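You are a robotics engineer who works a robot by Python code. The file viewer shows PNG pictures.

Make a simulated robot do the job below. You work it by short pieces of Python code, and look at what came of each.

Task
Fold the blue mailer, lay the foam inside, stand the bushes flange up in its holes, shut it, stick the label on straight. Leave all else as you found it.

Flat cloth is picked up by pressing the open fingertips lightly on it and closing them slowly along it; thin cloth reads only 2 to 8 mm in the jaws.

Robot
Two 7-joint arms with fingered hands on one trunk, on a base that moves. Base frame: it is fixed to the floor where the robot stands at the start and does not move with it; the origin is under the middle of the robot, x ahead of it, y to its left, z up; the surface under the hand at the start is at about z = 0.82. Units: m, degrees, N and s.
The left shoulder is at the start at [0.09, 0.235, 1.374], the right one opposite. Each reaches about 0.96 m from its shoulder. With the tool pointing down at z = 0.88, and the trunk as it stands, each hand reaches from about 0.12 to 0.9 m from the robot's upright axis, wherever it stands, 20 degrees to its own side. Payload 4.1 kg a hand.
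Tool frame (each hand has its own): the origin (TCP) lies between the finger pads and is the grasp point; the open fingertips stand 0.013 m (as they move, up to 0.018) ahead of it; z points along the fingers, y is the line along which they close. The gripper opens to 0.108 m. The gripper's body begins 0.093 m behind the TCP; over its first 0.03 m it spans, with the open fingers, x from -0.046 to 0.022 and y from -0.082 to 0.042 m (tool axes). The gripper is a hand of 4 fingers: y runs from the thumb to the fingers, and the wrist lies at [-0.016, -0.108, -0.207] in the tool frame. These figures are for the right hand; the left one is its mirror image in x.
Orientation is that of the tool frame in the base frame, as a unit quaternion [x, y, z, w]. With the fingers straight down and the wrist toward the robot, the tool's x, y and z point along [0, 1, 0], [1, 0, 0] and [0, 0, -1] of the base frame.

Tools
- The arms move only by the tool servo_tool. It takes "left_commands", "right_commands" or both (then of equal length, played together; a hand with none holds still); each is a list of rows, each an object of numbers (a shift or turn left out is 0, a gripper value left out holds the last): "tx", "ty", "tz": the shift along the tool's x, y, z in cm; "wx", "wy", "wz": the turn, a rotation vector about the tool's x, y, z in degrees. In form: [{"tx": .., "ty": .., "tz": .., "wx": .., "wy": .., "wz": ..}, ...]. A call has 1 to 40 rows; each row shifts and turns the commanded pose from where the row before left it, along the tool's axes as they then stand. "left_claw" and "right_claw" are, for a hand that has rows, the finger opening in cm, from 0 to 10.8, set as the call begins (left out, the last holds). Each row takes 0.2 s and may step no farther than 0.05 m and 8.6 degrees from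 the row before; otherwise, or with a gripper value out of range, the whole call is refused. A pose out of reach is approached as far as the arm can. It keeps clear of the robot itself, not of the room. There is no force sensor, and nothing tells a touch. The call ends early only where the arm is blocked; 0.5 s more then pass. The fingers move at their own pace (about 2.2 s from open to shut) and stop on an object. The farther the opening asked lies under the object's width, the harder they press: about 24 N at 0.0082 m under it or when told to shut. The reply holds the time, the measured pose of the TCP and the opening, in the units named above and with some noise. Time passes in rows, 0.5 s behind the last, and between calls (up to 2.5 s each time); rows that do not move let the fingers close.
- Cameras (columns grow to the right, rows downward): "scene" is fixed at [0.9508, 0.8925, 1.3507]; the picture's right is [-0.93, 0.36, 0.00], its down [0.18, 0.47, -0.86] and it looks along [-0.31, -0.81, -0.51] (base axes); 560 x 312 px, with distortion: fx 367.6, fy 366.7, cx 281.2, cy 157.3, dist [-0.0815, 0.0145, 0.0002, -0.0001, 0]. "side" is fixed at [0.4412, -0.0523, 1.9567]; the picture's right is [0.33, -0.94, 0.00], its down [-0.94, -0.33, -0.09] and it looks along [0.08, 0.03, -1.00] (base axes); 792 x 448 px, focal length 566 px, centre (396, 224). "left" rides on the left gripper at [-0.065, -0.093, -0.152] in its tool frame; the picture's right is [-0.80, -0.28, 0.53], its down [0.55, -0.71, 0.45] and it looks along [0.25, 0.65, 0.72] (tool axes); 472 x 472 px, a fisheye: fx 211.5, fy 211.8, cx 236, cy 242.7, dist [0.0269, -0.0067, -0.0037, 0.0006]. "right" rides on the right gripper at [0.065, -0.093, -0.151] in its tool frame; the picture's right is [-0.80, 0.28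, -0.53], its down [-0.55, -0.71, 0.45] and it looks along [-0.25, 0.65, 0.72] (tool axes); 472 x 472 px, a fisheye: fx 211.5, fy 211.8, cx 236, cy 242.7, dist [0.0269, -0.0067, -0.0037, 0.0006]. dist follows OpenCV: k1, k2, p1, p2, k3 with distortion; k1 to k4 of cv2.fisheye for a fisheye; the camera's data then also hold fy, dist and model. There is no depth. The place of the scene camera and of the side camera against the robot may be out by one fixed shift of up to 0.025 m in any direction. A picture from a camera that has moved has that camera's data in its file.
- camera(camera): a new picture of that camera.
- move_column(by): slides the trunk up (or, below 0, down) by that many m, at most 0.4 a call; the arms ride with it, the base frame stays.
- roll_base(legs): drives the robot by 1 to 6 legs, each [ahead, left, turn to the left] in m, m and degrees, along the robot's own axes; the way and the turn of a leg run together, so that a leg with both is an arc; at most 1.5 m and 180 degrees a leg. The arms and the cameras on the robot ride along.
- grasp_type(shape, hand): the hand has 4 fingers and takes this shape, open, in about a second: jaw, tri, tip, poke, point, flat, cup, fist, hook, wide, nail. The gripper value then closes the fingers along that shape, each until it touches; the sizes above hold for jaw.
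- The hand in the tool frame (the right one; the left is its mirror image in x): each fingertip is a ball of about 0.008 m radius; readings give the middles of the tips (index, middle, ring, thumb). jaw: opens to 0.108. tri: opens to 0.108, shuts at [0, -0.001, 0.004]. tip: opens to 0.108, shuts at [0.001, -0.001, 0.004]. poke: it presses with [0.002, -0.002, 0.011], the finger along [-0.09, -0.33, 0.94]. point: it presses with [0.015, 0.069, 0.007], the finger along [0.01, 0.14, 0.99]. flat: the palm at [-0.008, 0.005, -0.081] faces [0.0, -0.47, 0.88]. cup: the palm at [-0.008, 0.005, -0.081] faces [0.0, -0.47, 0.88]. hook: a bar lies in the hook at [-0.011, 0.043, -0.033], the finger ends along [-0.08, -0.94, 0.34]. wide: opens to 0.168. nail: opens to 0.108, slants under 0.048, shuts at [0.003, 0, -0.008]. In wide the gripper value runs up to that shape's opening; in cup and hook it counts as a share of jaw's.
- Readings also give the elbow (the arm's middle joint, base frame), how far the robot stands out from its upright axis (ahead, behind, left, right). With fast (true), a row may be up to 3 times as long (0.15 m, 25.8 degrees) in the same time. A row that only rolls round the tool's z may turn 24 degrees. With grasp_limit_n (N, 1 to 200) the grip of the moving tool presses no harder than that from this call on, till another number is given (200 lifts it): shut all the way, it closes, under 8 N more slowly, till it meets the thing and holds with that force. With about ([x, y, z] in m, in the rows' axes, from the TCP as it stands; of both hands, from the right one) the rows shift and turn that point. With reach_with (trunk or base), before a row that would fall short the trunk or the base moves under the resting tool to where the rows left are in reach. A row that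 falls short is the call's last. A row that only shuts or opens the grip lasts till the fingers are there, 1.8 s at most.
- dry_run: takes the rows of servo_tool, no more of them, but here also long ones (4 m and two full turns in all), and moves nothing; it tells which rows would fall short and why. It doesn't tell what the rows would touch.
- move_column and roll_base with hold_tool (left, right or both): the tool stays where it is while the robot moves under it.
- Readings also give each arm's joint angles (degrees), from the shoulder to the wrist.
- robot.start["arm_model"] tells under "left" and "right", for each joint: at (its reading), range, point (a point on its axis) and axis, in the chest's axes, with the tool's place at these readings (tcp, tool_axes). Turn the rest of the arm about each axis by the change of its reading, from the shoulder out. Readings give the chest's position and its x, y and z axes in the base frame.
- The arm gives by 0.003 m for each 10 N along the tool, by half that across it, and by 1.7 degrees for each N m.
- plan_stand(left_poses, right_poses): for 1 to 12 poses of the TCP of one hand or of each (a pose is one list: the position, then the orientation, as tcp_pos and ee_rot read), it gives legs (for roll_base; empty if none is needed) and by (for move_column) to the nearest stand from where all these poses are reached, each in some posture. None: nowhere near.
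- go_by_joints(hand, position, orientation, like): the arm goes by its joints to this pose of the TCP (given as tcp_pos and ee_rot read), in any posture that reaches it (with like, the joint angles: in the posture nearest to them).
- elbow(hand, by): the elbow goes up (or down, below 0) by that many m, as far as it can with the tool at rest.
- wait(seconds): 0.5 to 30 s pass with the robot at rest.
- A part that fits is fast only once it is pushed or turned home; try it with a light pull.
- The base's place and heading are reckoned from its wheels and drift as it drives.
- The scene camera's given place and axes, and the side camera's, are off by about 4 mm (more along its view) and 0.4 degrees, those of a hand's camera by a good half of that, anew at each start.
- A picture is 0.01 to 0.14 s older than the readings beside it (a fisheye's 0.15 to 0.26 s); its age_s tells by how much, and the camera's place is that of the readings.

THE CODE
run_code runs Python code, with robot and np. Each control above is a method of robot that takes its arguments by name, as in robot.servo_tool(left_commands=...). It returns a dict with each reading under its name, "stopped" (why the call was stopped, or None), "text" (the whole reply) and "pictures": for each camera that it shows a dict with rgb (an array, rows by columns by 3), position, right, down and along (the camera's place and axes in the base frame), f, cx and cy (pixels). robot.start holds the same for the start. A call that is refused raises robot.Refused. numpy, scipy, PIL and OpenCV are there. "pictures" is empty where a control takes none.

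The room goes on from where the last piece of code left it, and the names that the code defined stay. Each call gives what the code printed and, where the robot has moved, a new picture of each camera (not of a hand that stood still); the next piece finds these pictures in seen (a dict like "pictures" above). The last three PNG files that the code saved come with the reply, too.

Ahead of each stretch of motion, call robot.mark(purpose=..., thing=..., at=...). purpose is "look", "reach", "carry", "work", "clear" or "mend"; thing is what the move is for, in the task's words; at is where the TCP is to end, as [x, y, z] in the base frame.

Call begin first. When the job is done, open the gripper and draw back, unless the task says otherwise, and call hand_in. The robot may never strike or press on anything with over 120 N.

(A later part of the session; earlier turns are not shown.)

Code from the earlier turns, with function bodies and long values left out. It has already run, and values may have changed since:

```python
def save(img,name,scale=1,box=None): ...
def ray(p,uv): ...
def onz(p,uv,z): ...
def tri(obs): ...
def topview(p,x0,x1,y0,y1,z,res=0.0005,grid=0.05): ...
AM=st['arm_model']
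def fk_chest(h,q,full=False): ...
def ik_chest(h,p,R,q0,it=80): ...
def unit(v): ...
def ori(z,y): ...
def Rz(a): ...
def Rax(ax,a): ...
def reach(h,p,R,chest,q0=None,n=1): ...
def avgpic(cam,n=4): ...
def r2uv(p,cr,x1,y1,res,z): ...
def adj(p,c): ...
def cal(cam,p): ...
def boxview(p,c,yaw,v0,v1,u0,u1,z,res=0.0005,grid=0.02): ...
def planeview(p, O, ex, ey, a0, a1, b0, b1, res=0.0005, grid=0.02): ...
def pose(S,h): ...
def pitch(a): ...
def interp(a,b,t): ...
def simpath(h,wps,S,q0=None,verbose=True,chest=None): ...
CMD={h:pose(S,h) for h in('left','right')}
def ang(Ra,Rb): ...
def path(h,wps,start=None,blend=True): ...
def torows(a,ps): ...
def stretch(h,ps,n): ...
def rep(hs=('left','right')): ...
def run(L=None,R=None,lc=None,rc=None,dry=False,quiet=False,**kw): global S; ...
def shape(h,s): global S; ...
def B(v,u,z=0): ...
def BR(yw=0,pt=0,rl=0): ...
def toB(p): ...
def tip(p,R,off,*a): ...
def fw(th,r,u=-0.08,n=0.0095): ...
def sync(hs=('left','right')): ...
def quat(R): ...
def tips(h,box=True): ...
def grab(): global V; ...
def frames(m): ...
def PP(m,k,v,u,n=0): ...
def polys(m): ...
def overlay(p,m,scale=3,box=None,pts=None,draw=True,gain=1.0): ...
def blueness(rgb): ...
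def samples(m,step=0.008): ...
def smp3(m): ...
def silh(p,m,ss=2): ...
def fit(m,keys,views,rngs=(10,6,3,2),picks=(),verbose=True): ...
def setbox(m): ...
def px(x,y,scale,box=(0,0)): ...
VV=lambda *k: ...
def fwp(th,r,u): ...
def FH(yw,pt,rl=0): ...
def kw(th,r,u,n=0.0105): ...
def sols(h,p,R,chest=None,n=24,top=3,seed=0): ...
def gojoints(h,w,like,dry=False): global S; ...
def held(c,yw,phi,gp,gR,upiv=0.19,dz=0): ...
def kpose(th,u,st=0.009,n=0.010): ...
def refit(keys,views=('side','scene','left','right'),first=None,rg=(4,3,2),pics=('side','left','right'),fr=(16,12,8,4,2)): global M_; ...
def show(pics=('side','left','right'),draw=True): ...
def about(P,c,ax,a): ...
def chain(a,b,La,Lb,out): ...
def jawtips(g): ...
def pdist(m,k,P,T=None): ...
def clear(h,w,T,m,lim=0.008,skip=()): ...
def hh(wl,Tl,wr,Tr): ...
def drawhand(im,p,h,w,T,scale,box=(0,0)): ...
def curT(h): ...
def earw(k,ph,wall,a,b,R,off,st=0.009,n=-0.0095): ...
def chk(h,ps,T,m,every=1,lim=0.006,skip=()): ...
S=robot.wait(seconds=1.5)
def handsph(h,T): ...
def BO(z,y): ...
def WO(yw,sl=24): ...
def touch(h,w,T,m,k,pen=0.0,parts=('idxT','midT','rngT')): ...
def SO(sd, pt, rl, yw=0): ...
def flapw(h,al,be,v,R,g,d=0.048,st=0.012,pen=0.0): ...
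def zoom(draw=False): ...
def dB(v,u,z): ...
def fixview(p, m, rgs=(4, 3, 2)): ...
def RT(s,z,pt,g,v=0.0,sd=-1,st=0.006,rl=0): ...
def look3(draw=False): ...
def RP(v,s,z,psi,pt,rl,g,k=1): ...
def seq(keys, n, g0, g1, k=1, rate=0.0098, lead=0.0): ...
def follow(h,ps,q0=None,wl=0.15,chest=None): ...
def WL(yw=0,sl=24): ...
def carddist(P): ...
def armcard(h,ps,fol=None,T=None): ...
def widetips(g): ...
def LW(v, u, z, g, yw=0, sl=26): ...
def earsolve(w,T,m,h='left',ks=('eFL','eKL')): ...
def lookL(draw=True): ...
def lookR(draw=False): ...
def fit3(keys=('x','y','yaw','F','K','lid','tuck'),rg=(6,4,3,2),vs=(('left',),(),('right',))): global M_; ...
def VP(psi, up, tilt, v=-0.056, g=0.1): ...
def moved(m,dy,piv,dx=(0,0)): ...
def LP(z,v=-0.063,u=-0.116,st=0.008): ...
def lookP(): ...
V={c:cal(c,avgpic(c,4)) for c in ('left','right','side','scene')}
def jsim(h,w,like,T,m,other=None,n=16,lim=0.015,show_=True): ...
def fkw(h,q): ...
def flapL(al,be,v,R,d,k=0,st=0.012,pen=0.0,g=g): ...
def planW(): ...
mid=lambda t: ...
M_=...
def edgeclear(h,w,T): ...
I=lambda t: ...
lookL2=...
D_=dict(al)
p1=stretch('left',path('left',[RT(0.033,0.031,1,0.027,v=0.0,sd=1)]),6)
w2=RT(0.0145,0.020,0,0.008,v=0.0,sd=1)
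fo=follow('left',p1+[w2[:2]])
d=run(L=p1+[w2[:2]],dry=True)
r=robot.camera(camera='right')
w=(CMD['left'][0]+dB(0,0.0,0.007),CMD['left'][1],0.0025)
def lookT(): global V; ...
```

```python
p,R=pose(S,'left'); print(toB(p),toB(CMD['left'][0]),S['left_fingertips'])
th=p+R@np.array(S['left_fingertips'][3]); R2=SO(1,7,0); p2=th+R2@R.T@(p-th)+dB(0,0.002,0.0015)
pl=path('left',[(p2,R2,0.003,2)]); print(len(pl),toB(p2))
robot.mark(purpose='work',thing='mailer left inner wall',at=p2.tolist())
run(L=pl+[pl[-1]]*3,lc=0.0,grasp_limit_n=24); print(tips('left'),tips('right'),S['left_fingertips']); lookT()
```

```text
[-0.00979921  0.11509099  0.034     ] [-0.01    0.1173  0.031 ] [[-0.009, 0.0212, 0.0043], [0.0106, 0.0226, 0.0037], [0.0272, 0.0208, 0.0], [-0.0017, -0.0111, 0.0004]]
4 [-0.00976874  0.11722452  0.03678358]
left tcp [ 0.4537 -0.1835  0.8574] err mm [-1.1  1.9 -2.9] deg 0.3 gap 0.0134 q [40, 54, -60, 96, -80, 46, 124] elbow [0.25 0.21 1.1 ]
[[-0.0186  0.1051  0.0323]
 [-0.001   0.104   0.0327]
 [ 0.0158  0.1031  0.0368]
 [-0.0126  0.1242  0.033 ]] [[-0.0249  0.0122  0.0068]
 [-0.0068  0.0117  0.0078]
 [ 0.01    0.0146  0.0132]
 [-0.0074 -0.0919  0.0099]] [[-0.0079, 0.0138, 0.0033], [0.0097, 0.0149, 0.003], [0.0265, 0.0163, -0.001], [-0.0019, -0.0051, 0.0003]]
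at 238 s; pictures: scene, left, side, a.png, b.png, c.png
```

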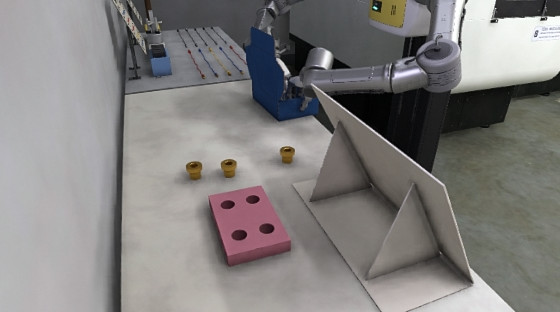

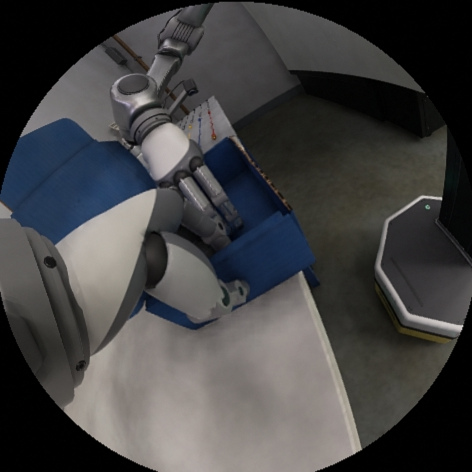

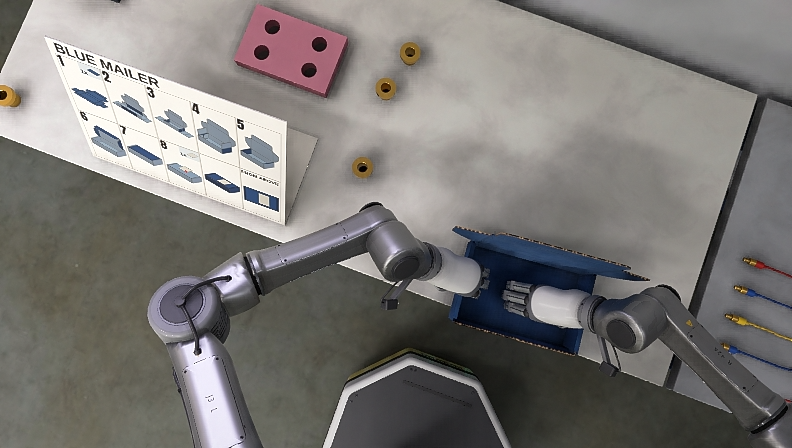

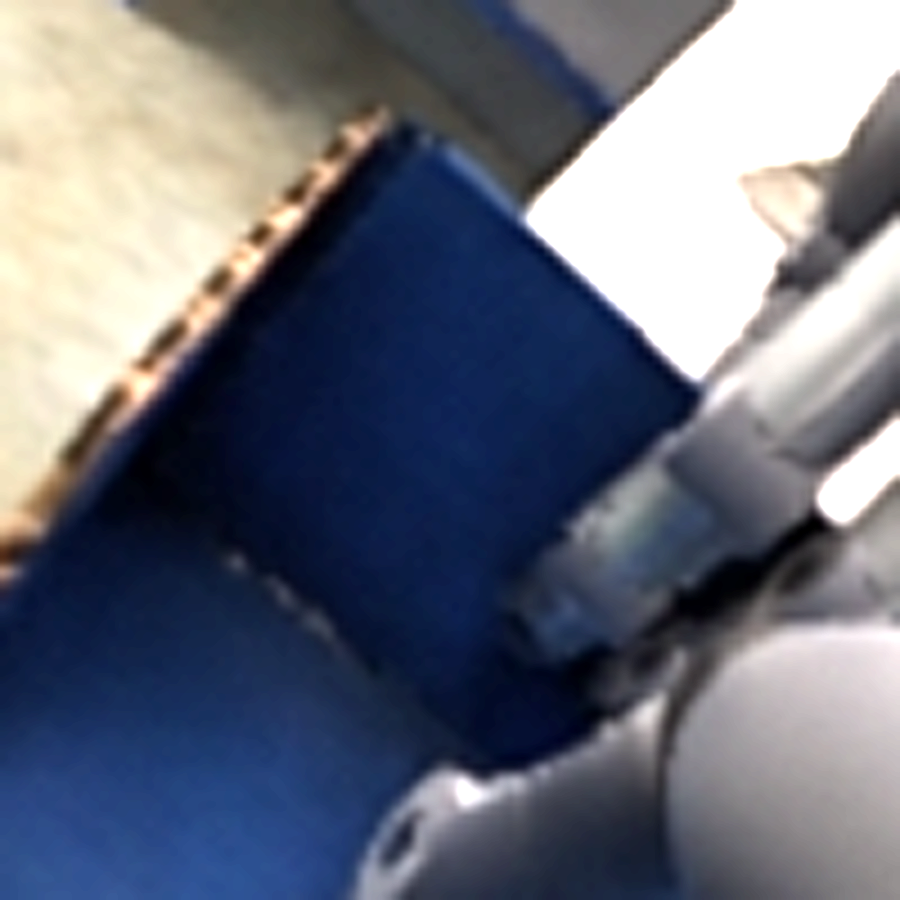

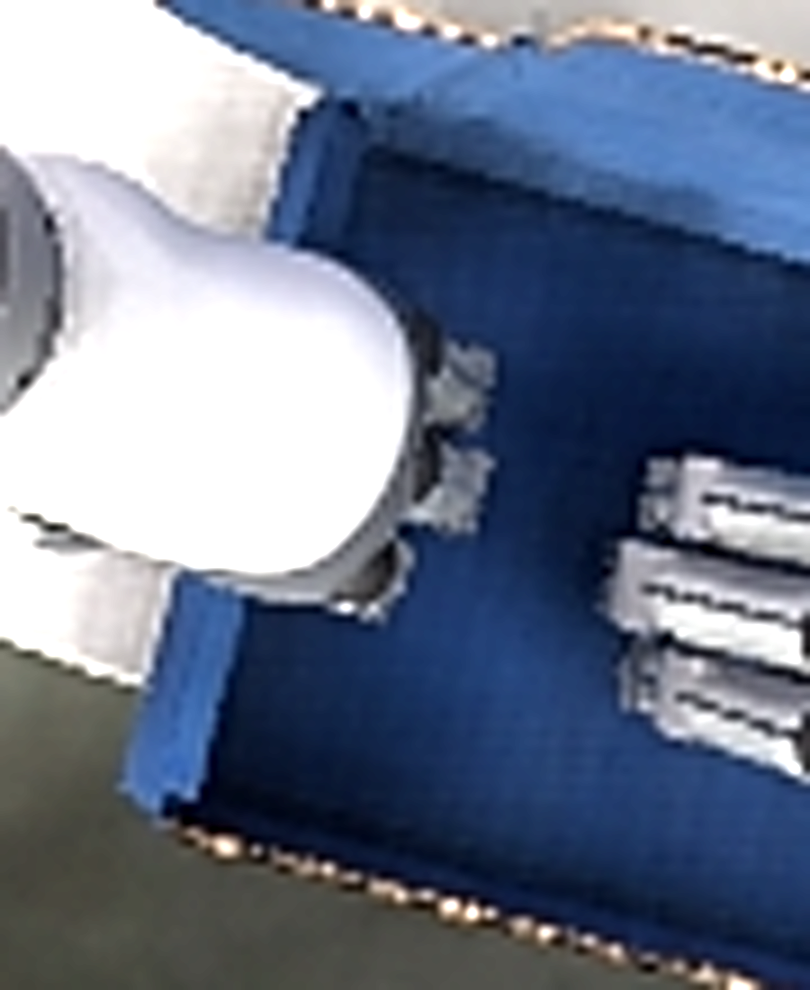

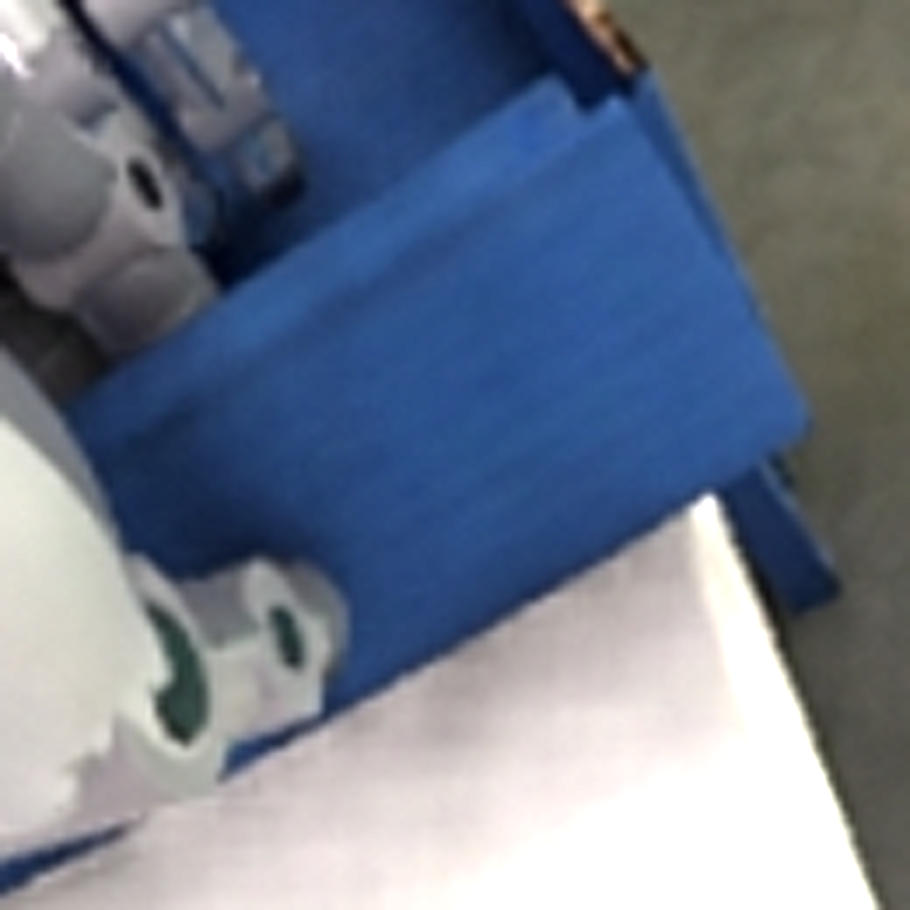

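```python
p,R=pose(S,'left'); c0=p+R@np.array([0,0.004,0.002]); R2=SO(1,-7,0); p2=c0+R2@R.T@(p-c0)+dB(0,0.001,-0.011)
pl=path('left',[(p2,R2,0.004,3)]); Tl=curT('left'); print(len(pl),toB(p2),hh((p2,R2),Tl,pose(S,'right'),curT('right')),clear('left',(p2+[0,0,0.011],R2),Tl,M_,0.006),follow('left',pl)[-1])
d=run(L=pl,dry=True)
if 'every row' in d['text']:
    robot.mark(purpose='work',thing='mailer left inner wall',at=p2.tolist())
    run(L=pl,lc=0.0,grasp_limit_n=24); print(tips('left'),tips('right'),S['left_fingertips']); lookT()
```

```text
5 [-0.01069948  0.11968399  0.0238744 ] mid-mid 19 ['eFL:thbT -3', 'eKL:midT 6', 'oL:thbT -4', 'iL:idxT -1'] ([51, 51, -68, 96, -94, 53, 142], 3, 0.0)
every row is in reach
left fingertips at the last pose, as now bent (base frame): [[0.447, -0.196, 0.842], [0.465, -0.195, 0.842], [0.482, -0.195, 0.846], [0.451, -0.176, 0.847]]
left tcp [ 0.4535 -0.1843  0.8558] err mm [-0.2 -1.3  8.4] deg 0.7 gap 0.0138 q [51, 52, -67, 97, -93, 53, 141] elbow [0.3  0.18 1.13]
[[-0.0194  0.1051  0.0282]
 [-0.0006  0.1052  0.0277]
 [ 0.0169  0.1046  0.0319]
 [-0.0129  0.1239  0.0321]] [[-0.0268  0.0096  0.0062]
 [-0.0083  0.0106  0.008 ]
 [ 0.0081  0.0121  0.0127]
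 [-0.0093 -0.0944  0.0093]] [[-0.0084, 0.0137, 0.0026], [0.0104, 0.0136, 0.0031], [0.0279, 0.0137, -0.001], [-0.002, -0.0055, 0.0008]]
at 240 s; pictures: scene, left, side, a.png, b.png, c.png
```

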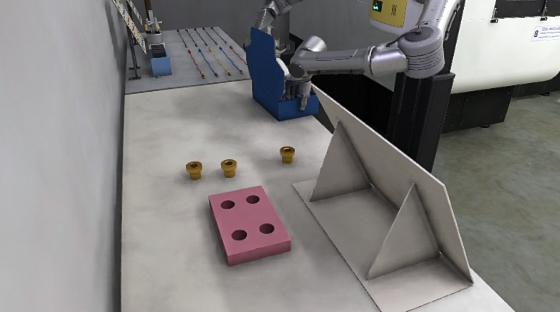

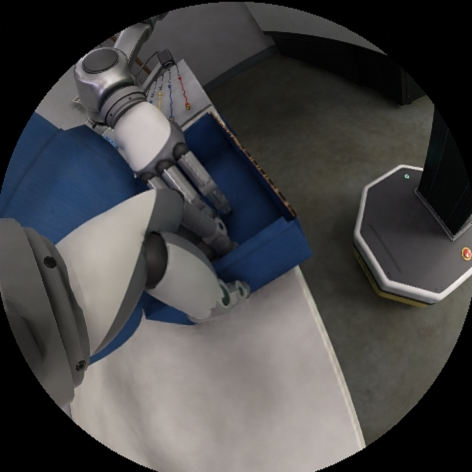

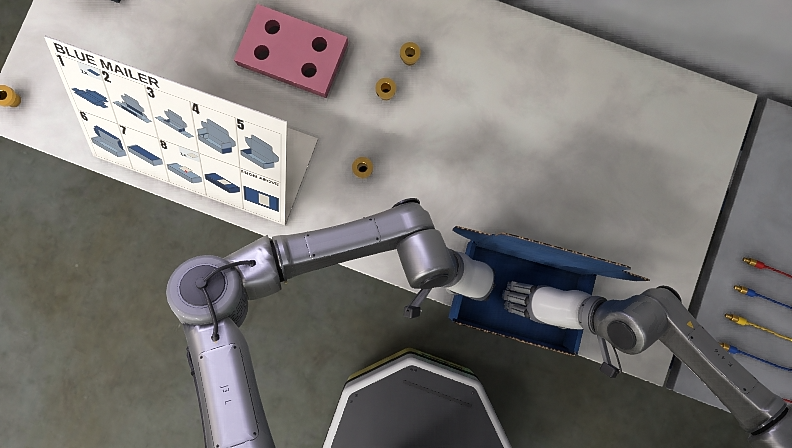

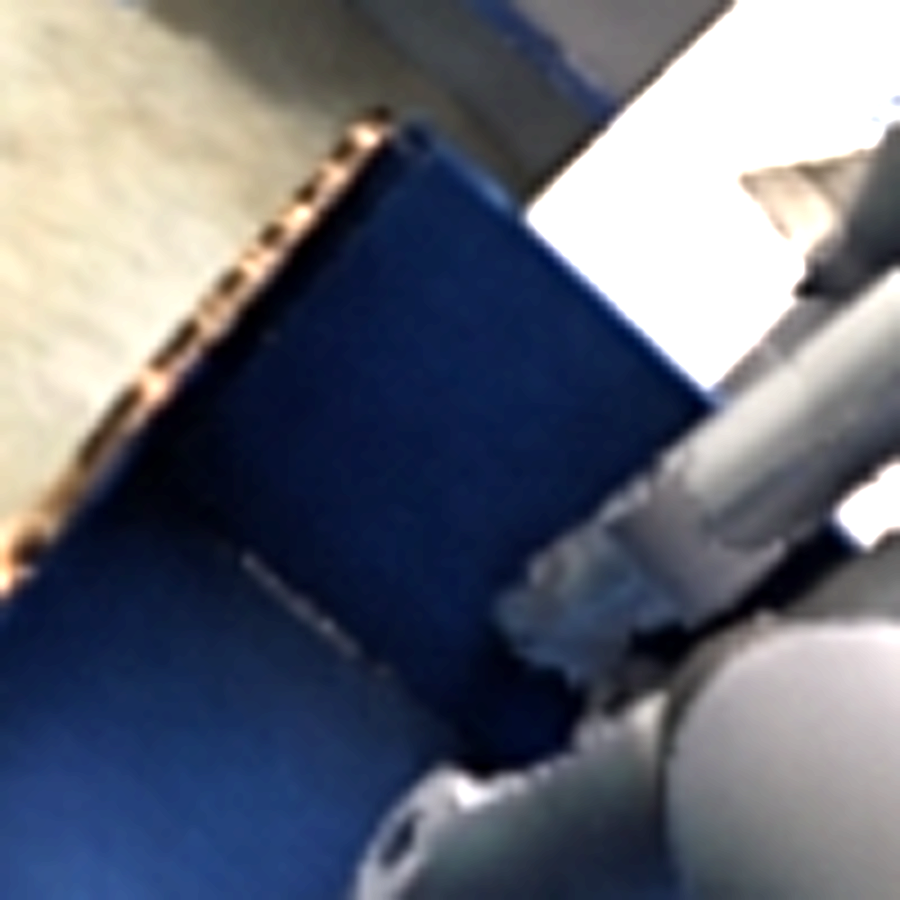

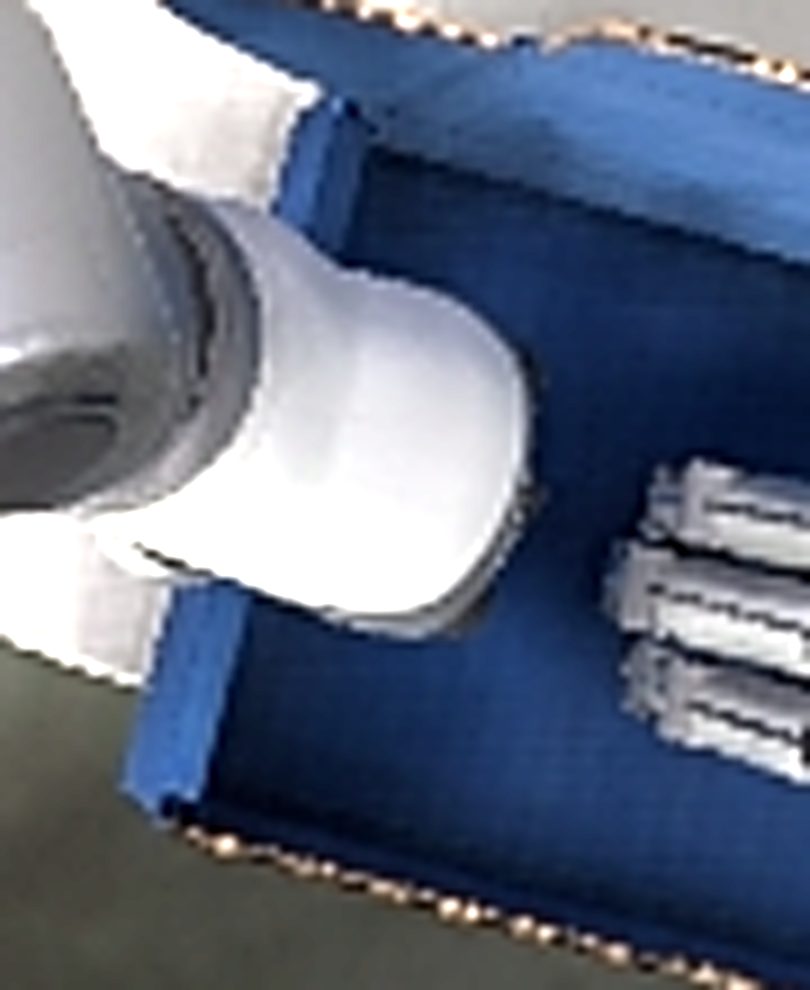

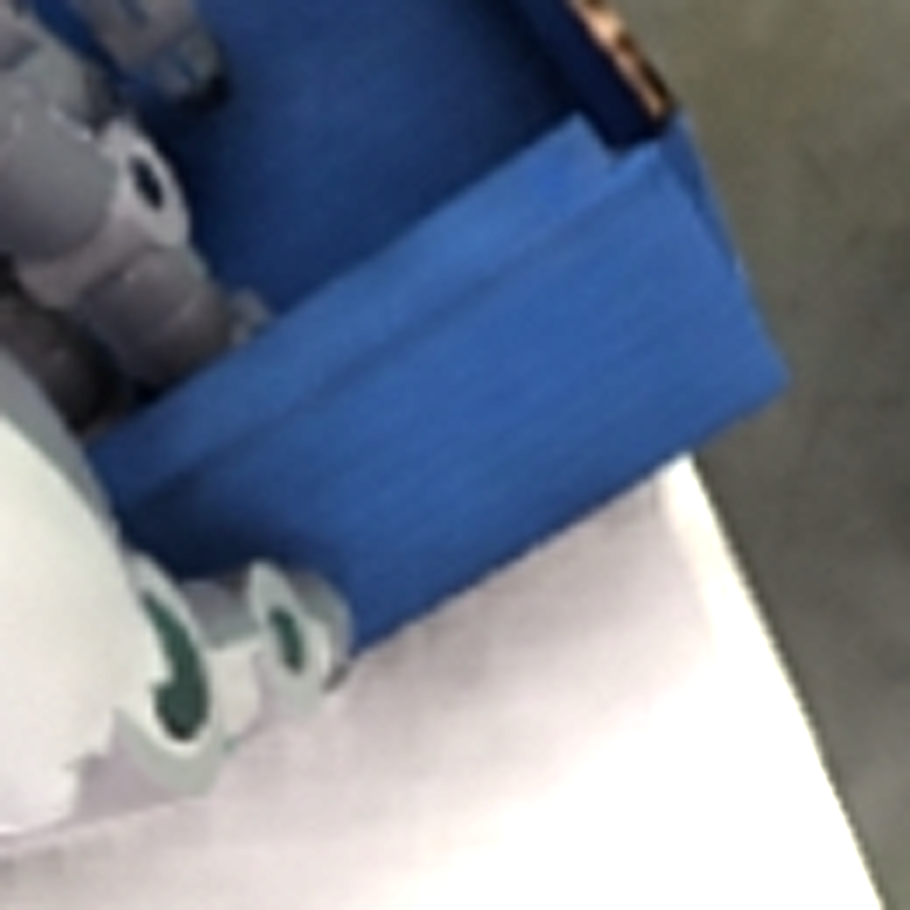

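```python
w=(CMD['left'][0]+dB(0,0.0,-0.007),CMD['left'][1],0.002)
pl=path('left',[w]); robot.mark(purpose='work',thing='mailer left inner wall',at=w[0].tolist())
run(L=pl+[pl[-1]],lc=0.0,grasp_limit_n=6); print(tips('left'),tips('right'),S['left_fingertips']); lookT()
```

```text
left tcp [ 0.4539 -0.1843  0.8441] err mm [ 0.2 -1.3  3.7] deg 0.4 gap 0.0118 q [50, 51, -67, 97, -94, 52, 141] elbow [0.3  0.18 1.13]
[[-0.0184  0.1034  0.0148]
 [-0.0007  0.1035  0.0154]
 [ 0.0156  0.1031  0.019 ]
 [-0.0116  0.1252  0.0195]] [[-0.0244  0.0109  0.0073]
 [-0.0068  0.0119  0.0076]
 [ 0.0093  0.0127  0.0124]
 [-0.008  -0.0938  0.0089]] [[-0.0078, 0.0156, 0.004], [0.0099, 0.0153, 0.0035], [0.0262, 0.0153, -0.0001], [-0.0011, -0.0067, 0.0019]]
at 241 s; pictures: scene, left, side, a.png, b.png, c.png
```

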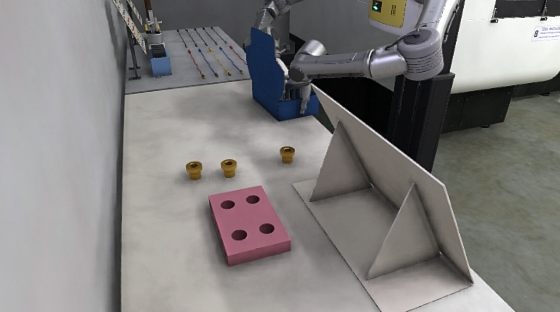

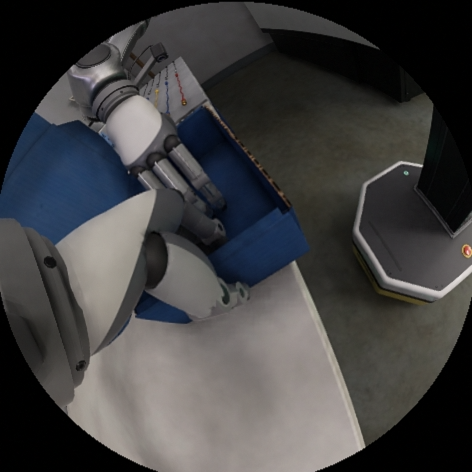

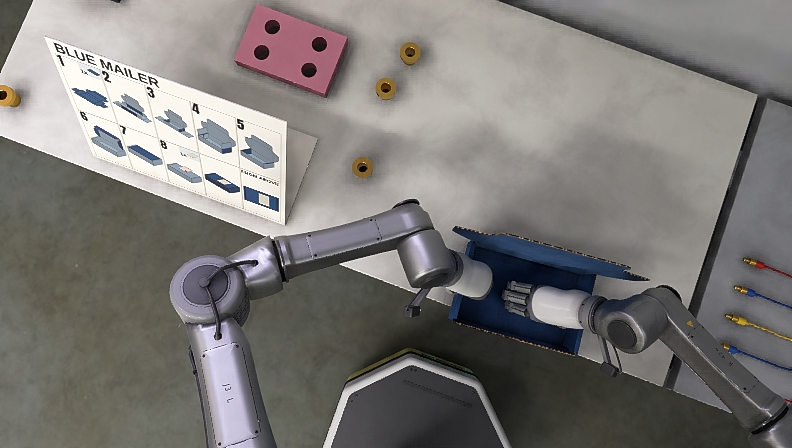

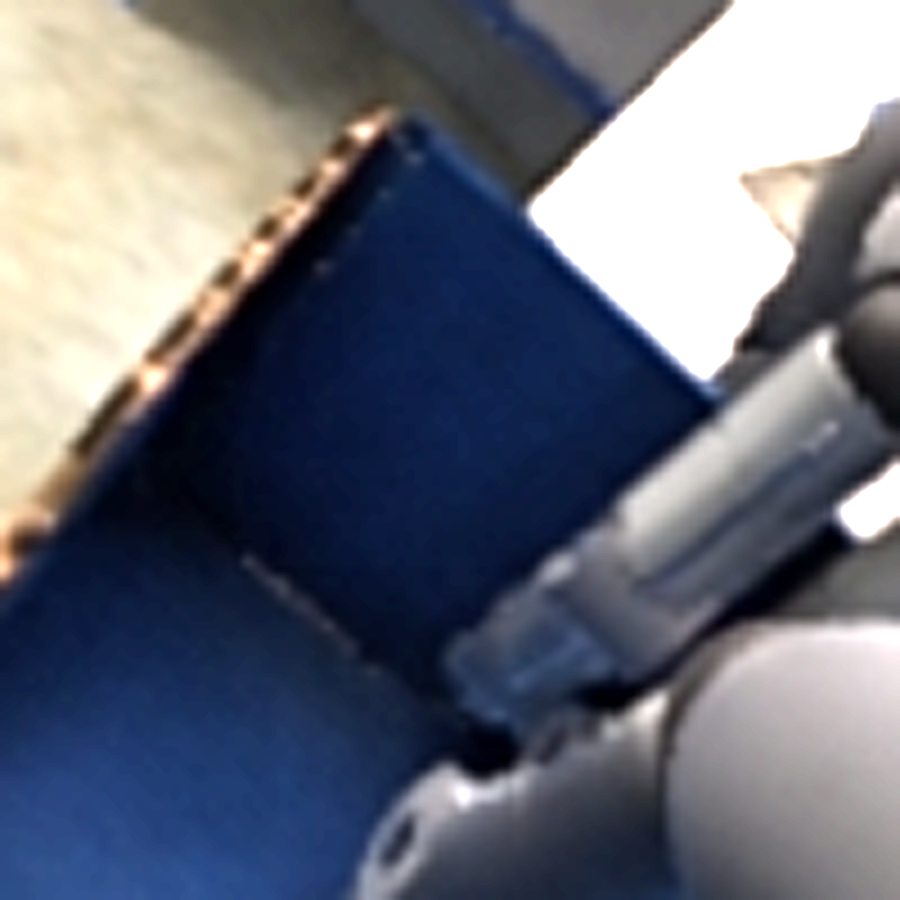

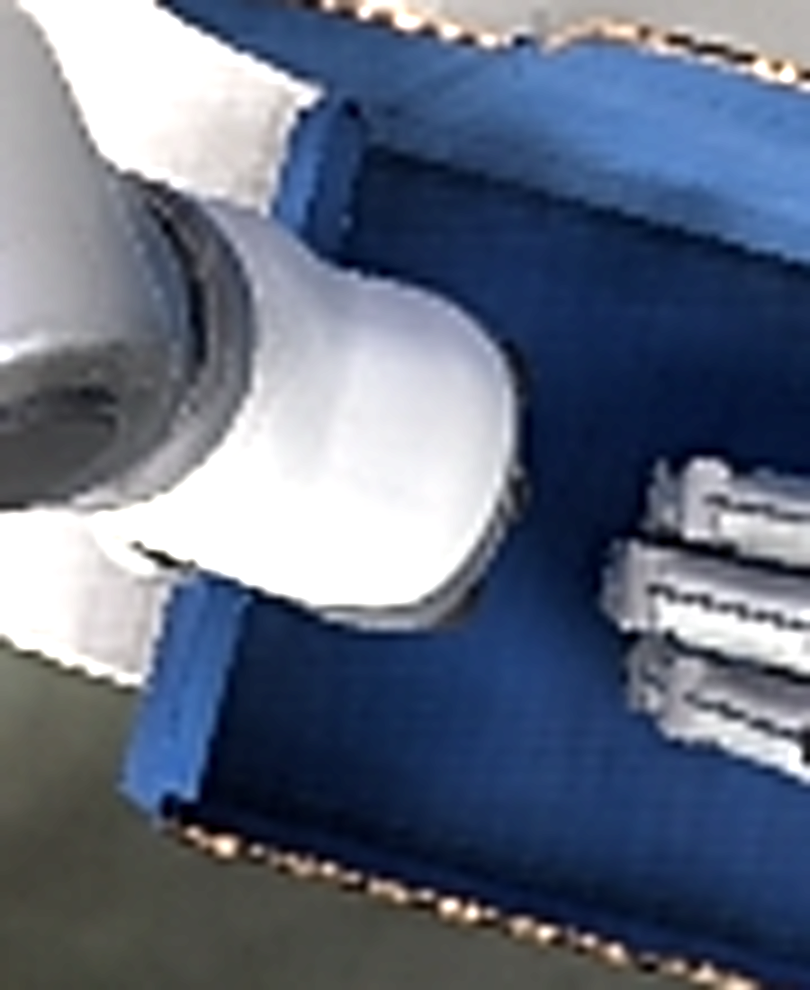

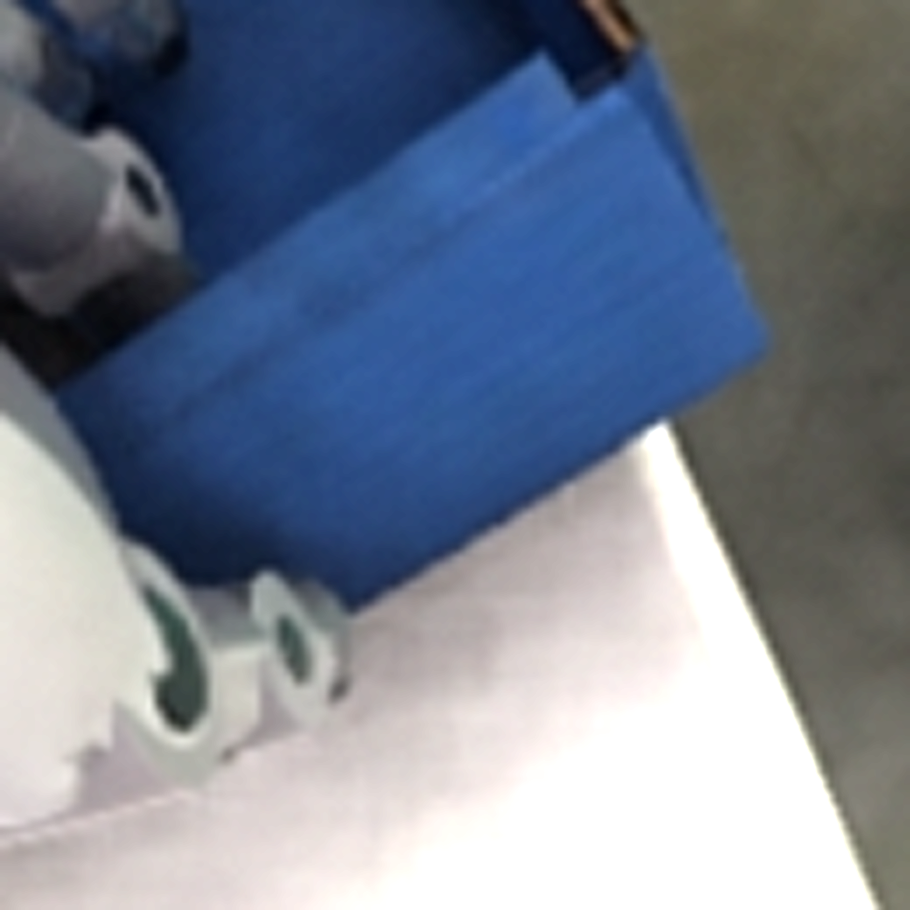

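```python
w=(CMD['left'][0]+dB(0,-0.002,0.004),CMD['left'][1],0.002)
pl=path('left',[w]); robot.mark(purpose='work',thing='mailer left inner wall',at=w[0].tolist())
run(L=pl+[pl[-1]],lc=2.0); print(tips('left'),tips('right'),S['left_fingertips']); lookT()
```

```text
left tcp [ 0.4529 -0.1827  0.8437] err mm [-0.9  2.3 -0.7] deg 0.2 gap 0.0179 q [50, 51, -67, 97, -94, 52, 141] elbow [0.3  0.18 1.13]
[[-0.0192  0.1022  0.0133]
 [-0.0014  0.1014  0.0138]
 [ 0.0156  0.1015  0.0181]
 [-0.0124  0.1302  0.0199]] [[-0.0248  0.0115  0.0057]
 [-0.006   0.0127  0.0067]
 [ 0.0094  0.0141  0.0114]
 [-0.0077 -0.0924  0.0079]] [[-0.0077, 0.0186, 0.0047], [0.0101, 0.0192, 0.0041], [0.0271, 0.0186, -0.0002], [-0.001, -0.0101, 0.0015]]
at 243 s; pictures: scene, left, side, a.png, b.png, c.png
```

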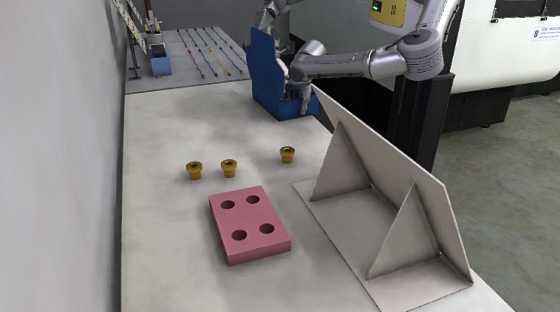

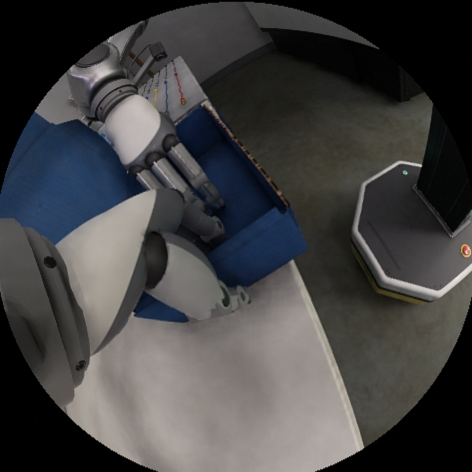

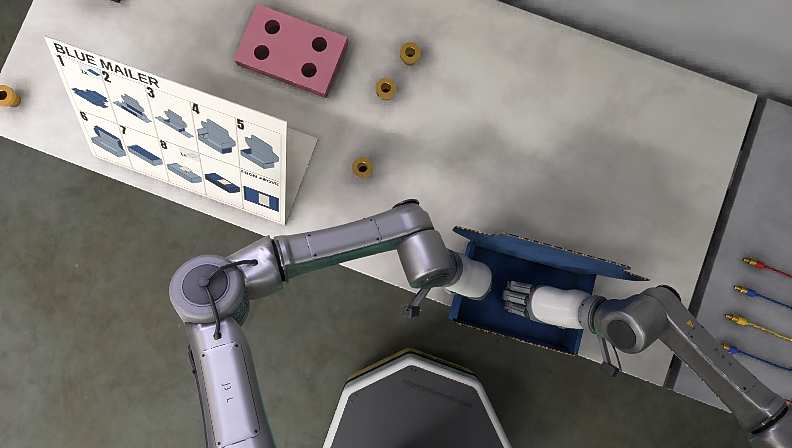

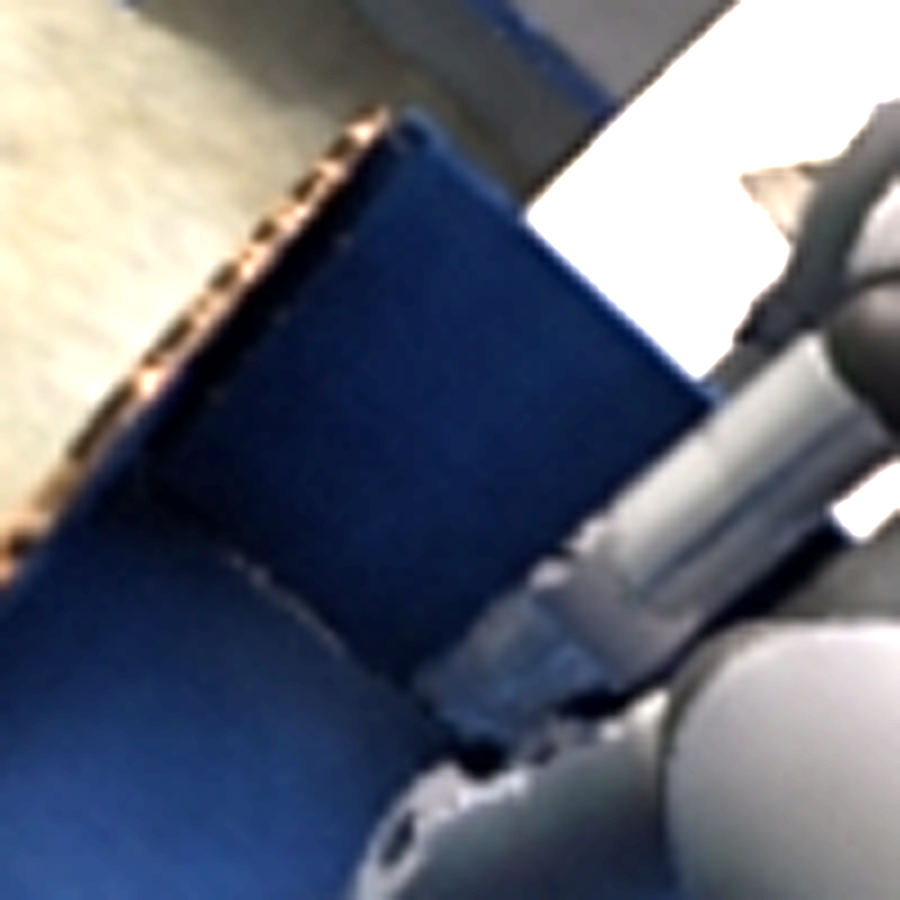

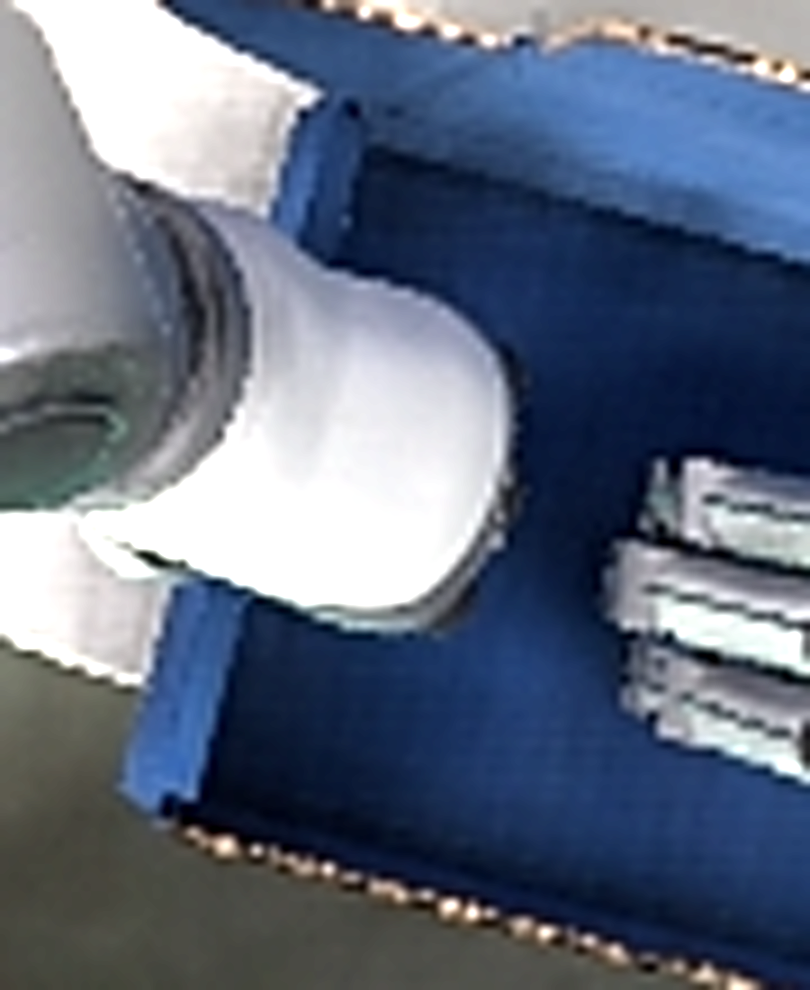

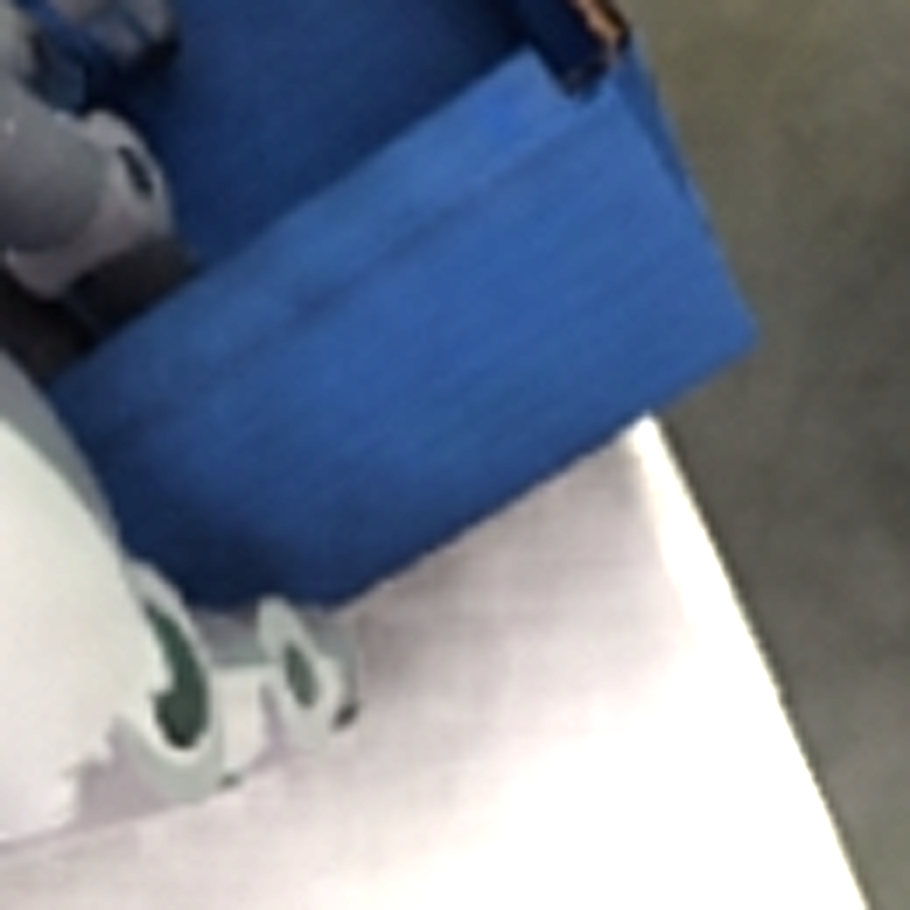

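```python
w=(CMD['left'][0]+dB(0,0.0,0.003),CMD['left'][1],0.002)
pl=path('left',[w]); robot.mark(purpose='work',thing='mailer left inner wall',at=w[0].tolist())
run(L=pl+[pl[-1]],lc=3.0); print(tips('left'),tips('right'),S['left_fingertips']); lookT()
```

```text
left tcp [ 0.4541 -0.1836  0.8472] err mm [ 0.3  1.4 -0.2] deg 0.2 gap 0.032 q [50, 51, -67, 97, -94, 53, 141] elbow [0.3  0.18 1.13]
[[-0.0184  0.0966  0.0165]
 [-0.0008  0.0965  0.0165]
 [ 0.0166  0.095   0.0208]
 [-0.0089  0.1406  0.0232]] [[-0.0248  0.0113  0.0058]
 [-0.006   0.0125  0.0068]
 [ 0.0094  0.0139  0.0115]
 [-0.0077 -0.0926  0.008 ]] [[-0.008, 0.0232, 0.0044], [0.0096, 0.0232, 0.0044], [0.027, 0.0241, 0.0], [0.0013, -0.0213, 0.0031]]
at 244 s; pictures: scene, left, side, a.png, b.png, c.png
```

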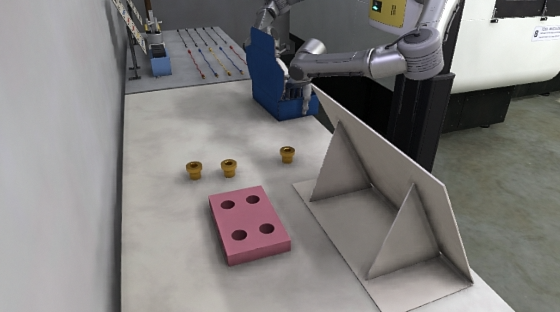

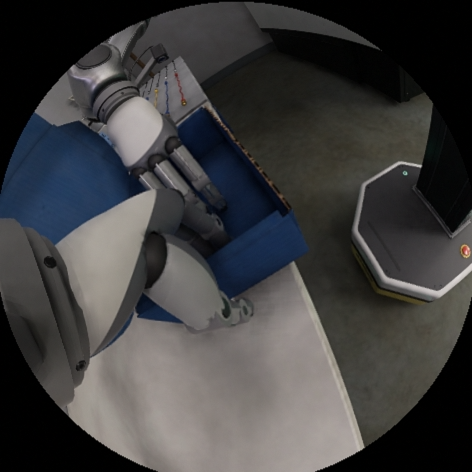

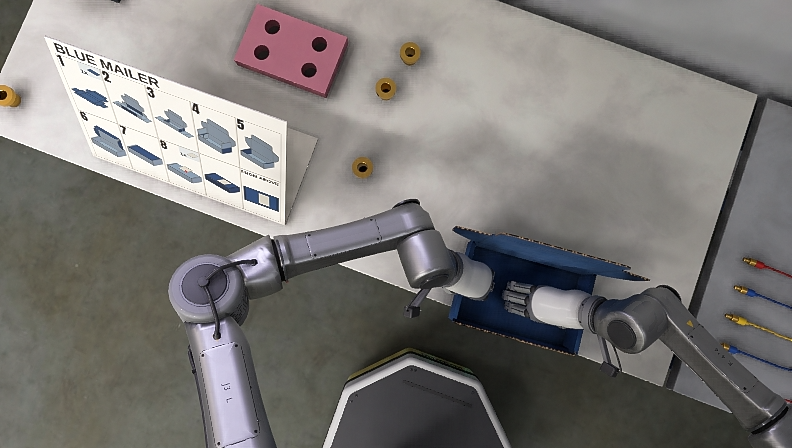

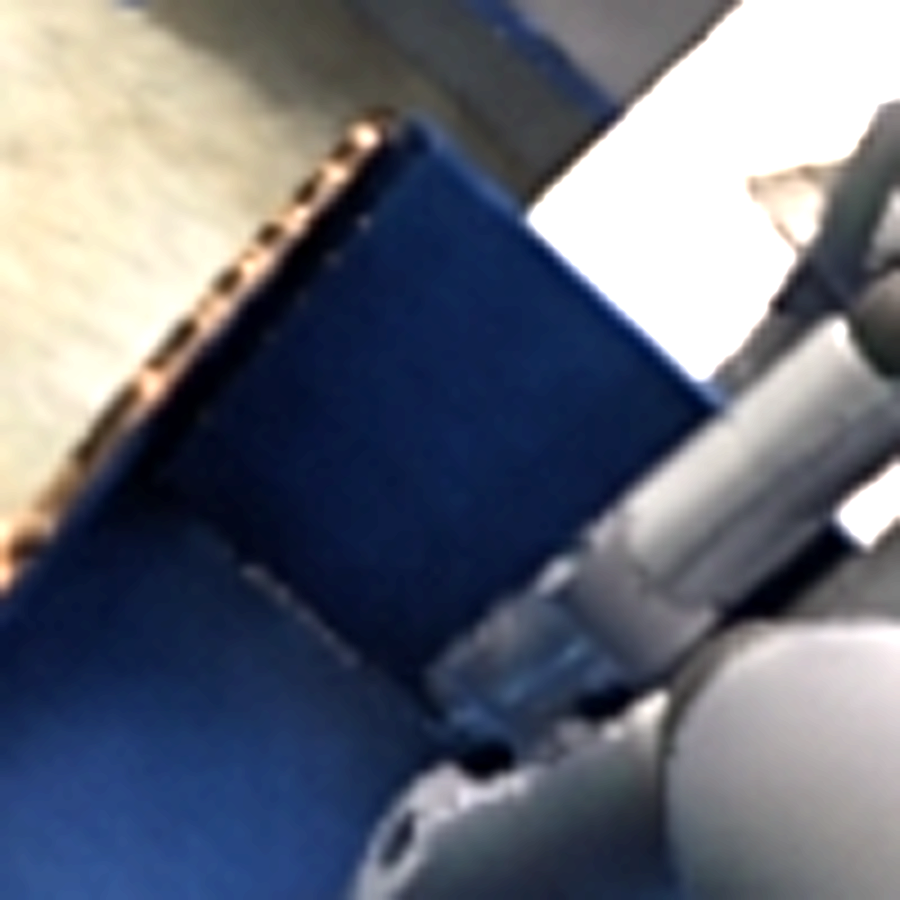

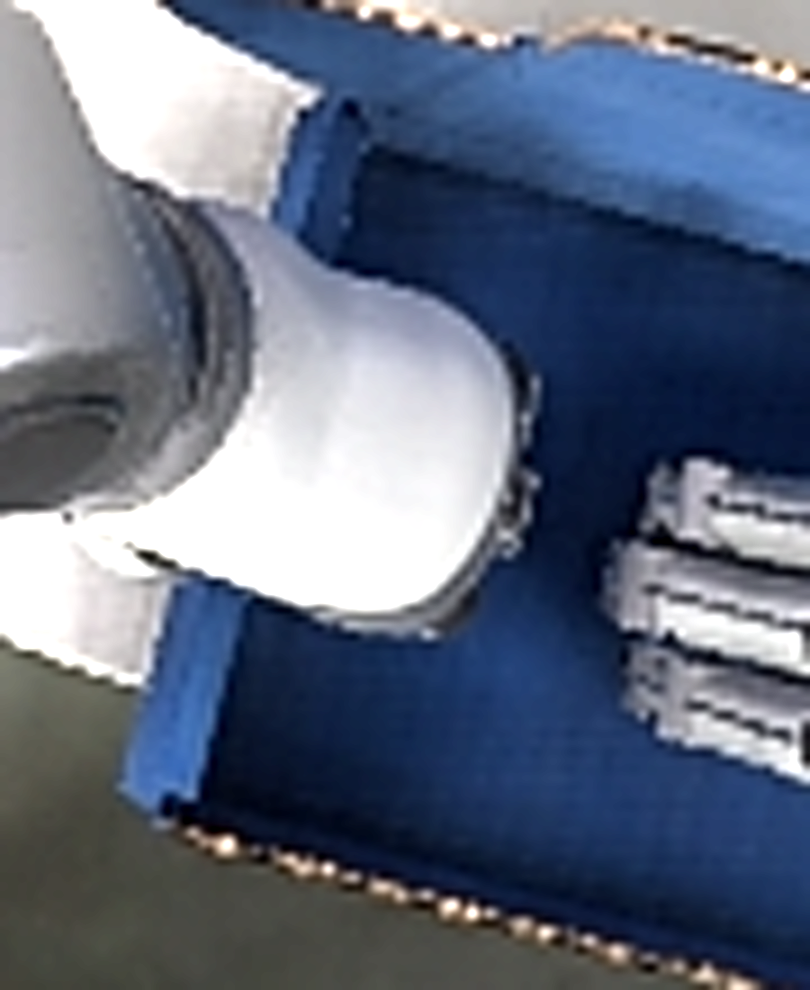

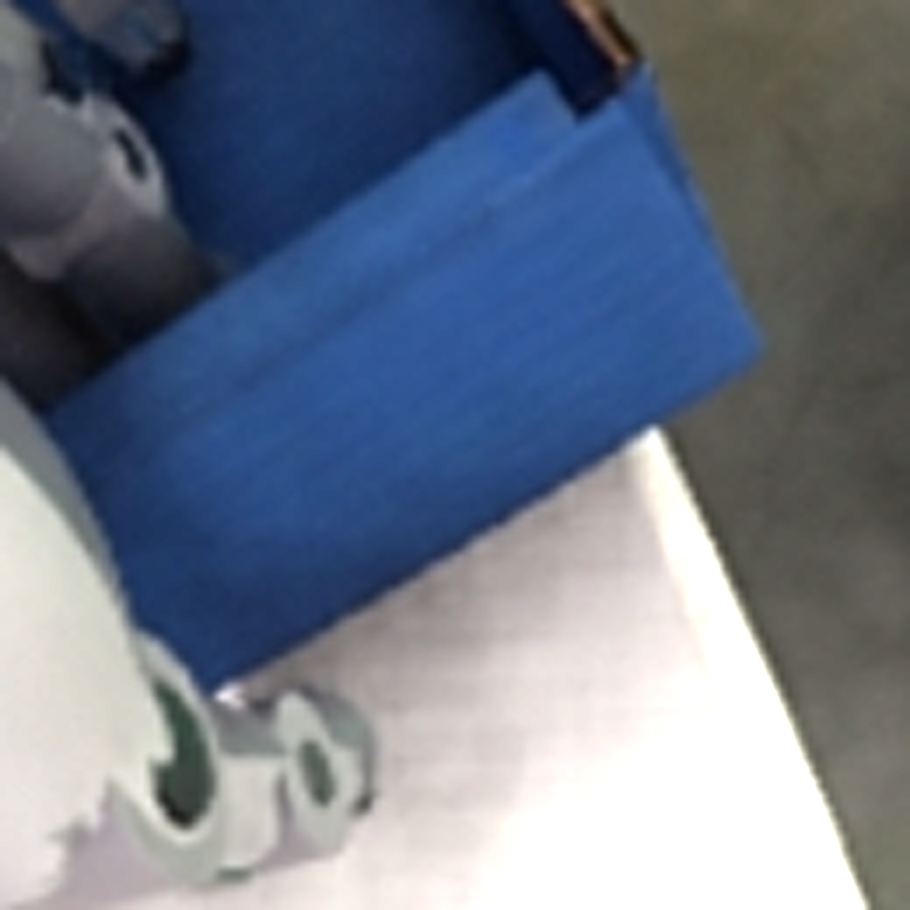

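```python
M_.update(oL=90,tL=85,iL=95,eFL=90,eKL=90)
A={c:cal(c,avgpic(c,10)) for c in ('side','scene')}
print(S['text'][:2500])
save(overlay(A['side'],M_,6,(220,0,440,190),draw=False),'a.png'); save(overlay(A['scene'],M_,8,(170,135,320,275),draw=False),'b.png'); save(overlay(A['side'],M_,7,(0,0,160,130),draw=False),'c.png')
```

```text
time: 243.7
left_tcp_pos: [0.4541, -0.1836, 0.8472]
left_ee_rot: [0.997, 0.037, -0.002, -0.061]
left_finger_gap: 0.032
left_shape: wide
left_fingertips: [[-0.008, 0.0232, 0.0044], [0.0096, 0.0232, 0.0044], [0.027, 0.0241, 0.0], [0.0013, -0.0213, 0.0031]]
left_joint angles: [50.2, 51.3, -67.3, 97.1, -93.8, 52.6, 141.4]
left_elbow: [0.2984, 0.183, 1.1292]
right_tcp_pos: [0.4617, -0.3428, 0.8331]
right_ee_rot: [-0.056, 0.998, 0.006, 0.023]
right_finger_gap: 0.0873
right_shape: jaw
right_fingertips: [[0.0082, 0.0519, 0.0039], [-0.0106, 0.0524, 0.0038], [-0.0263, 0.0533, -0.0002], [-0.0053, -0.0526, 0.0014]]
right_joint angles: [55.9, 45.6, -78.0, 90.5, -79.6, 42.4, 122.6]
right_elbow: [0.33, -0.7362, 1.133]
left joints allow a turn about the tool's z of: [360.0, -20.0]
trunk travel left (down, up): [-0.768, 0.172]
robot x, y, heading: [-0.0474, -0.2929, -0.4]
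stands out: [0.633, 0.289, 0.553, 0.515]
chest position: [-0.0465, -0.2945, 1.2603]
chest axes: [[1.0, -0.0031, -0.0028], [0.0031, 1.0, 0.0], [0.0028, 0.0, 1.0]]
at 244 s; pictures: a.png, b.png, c.png
```

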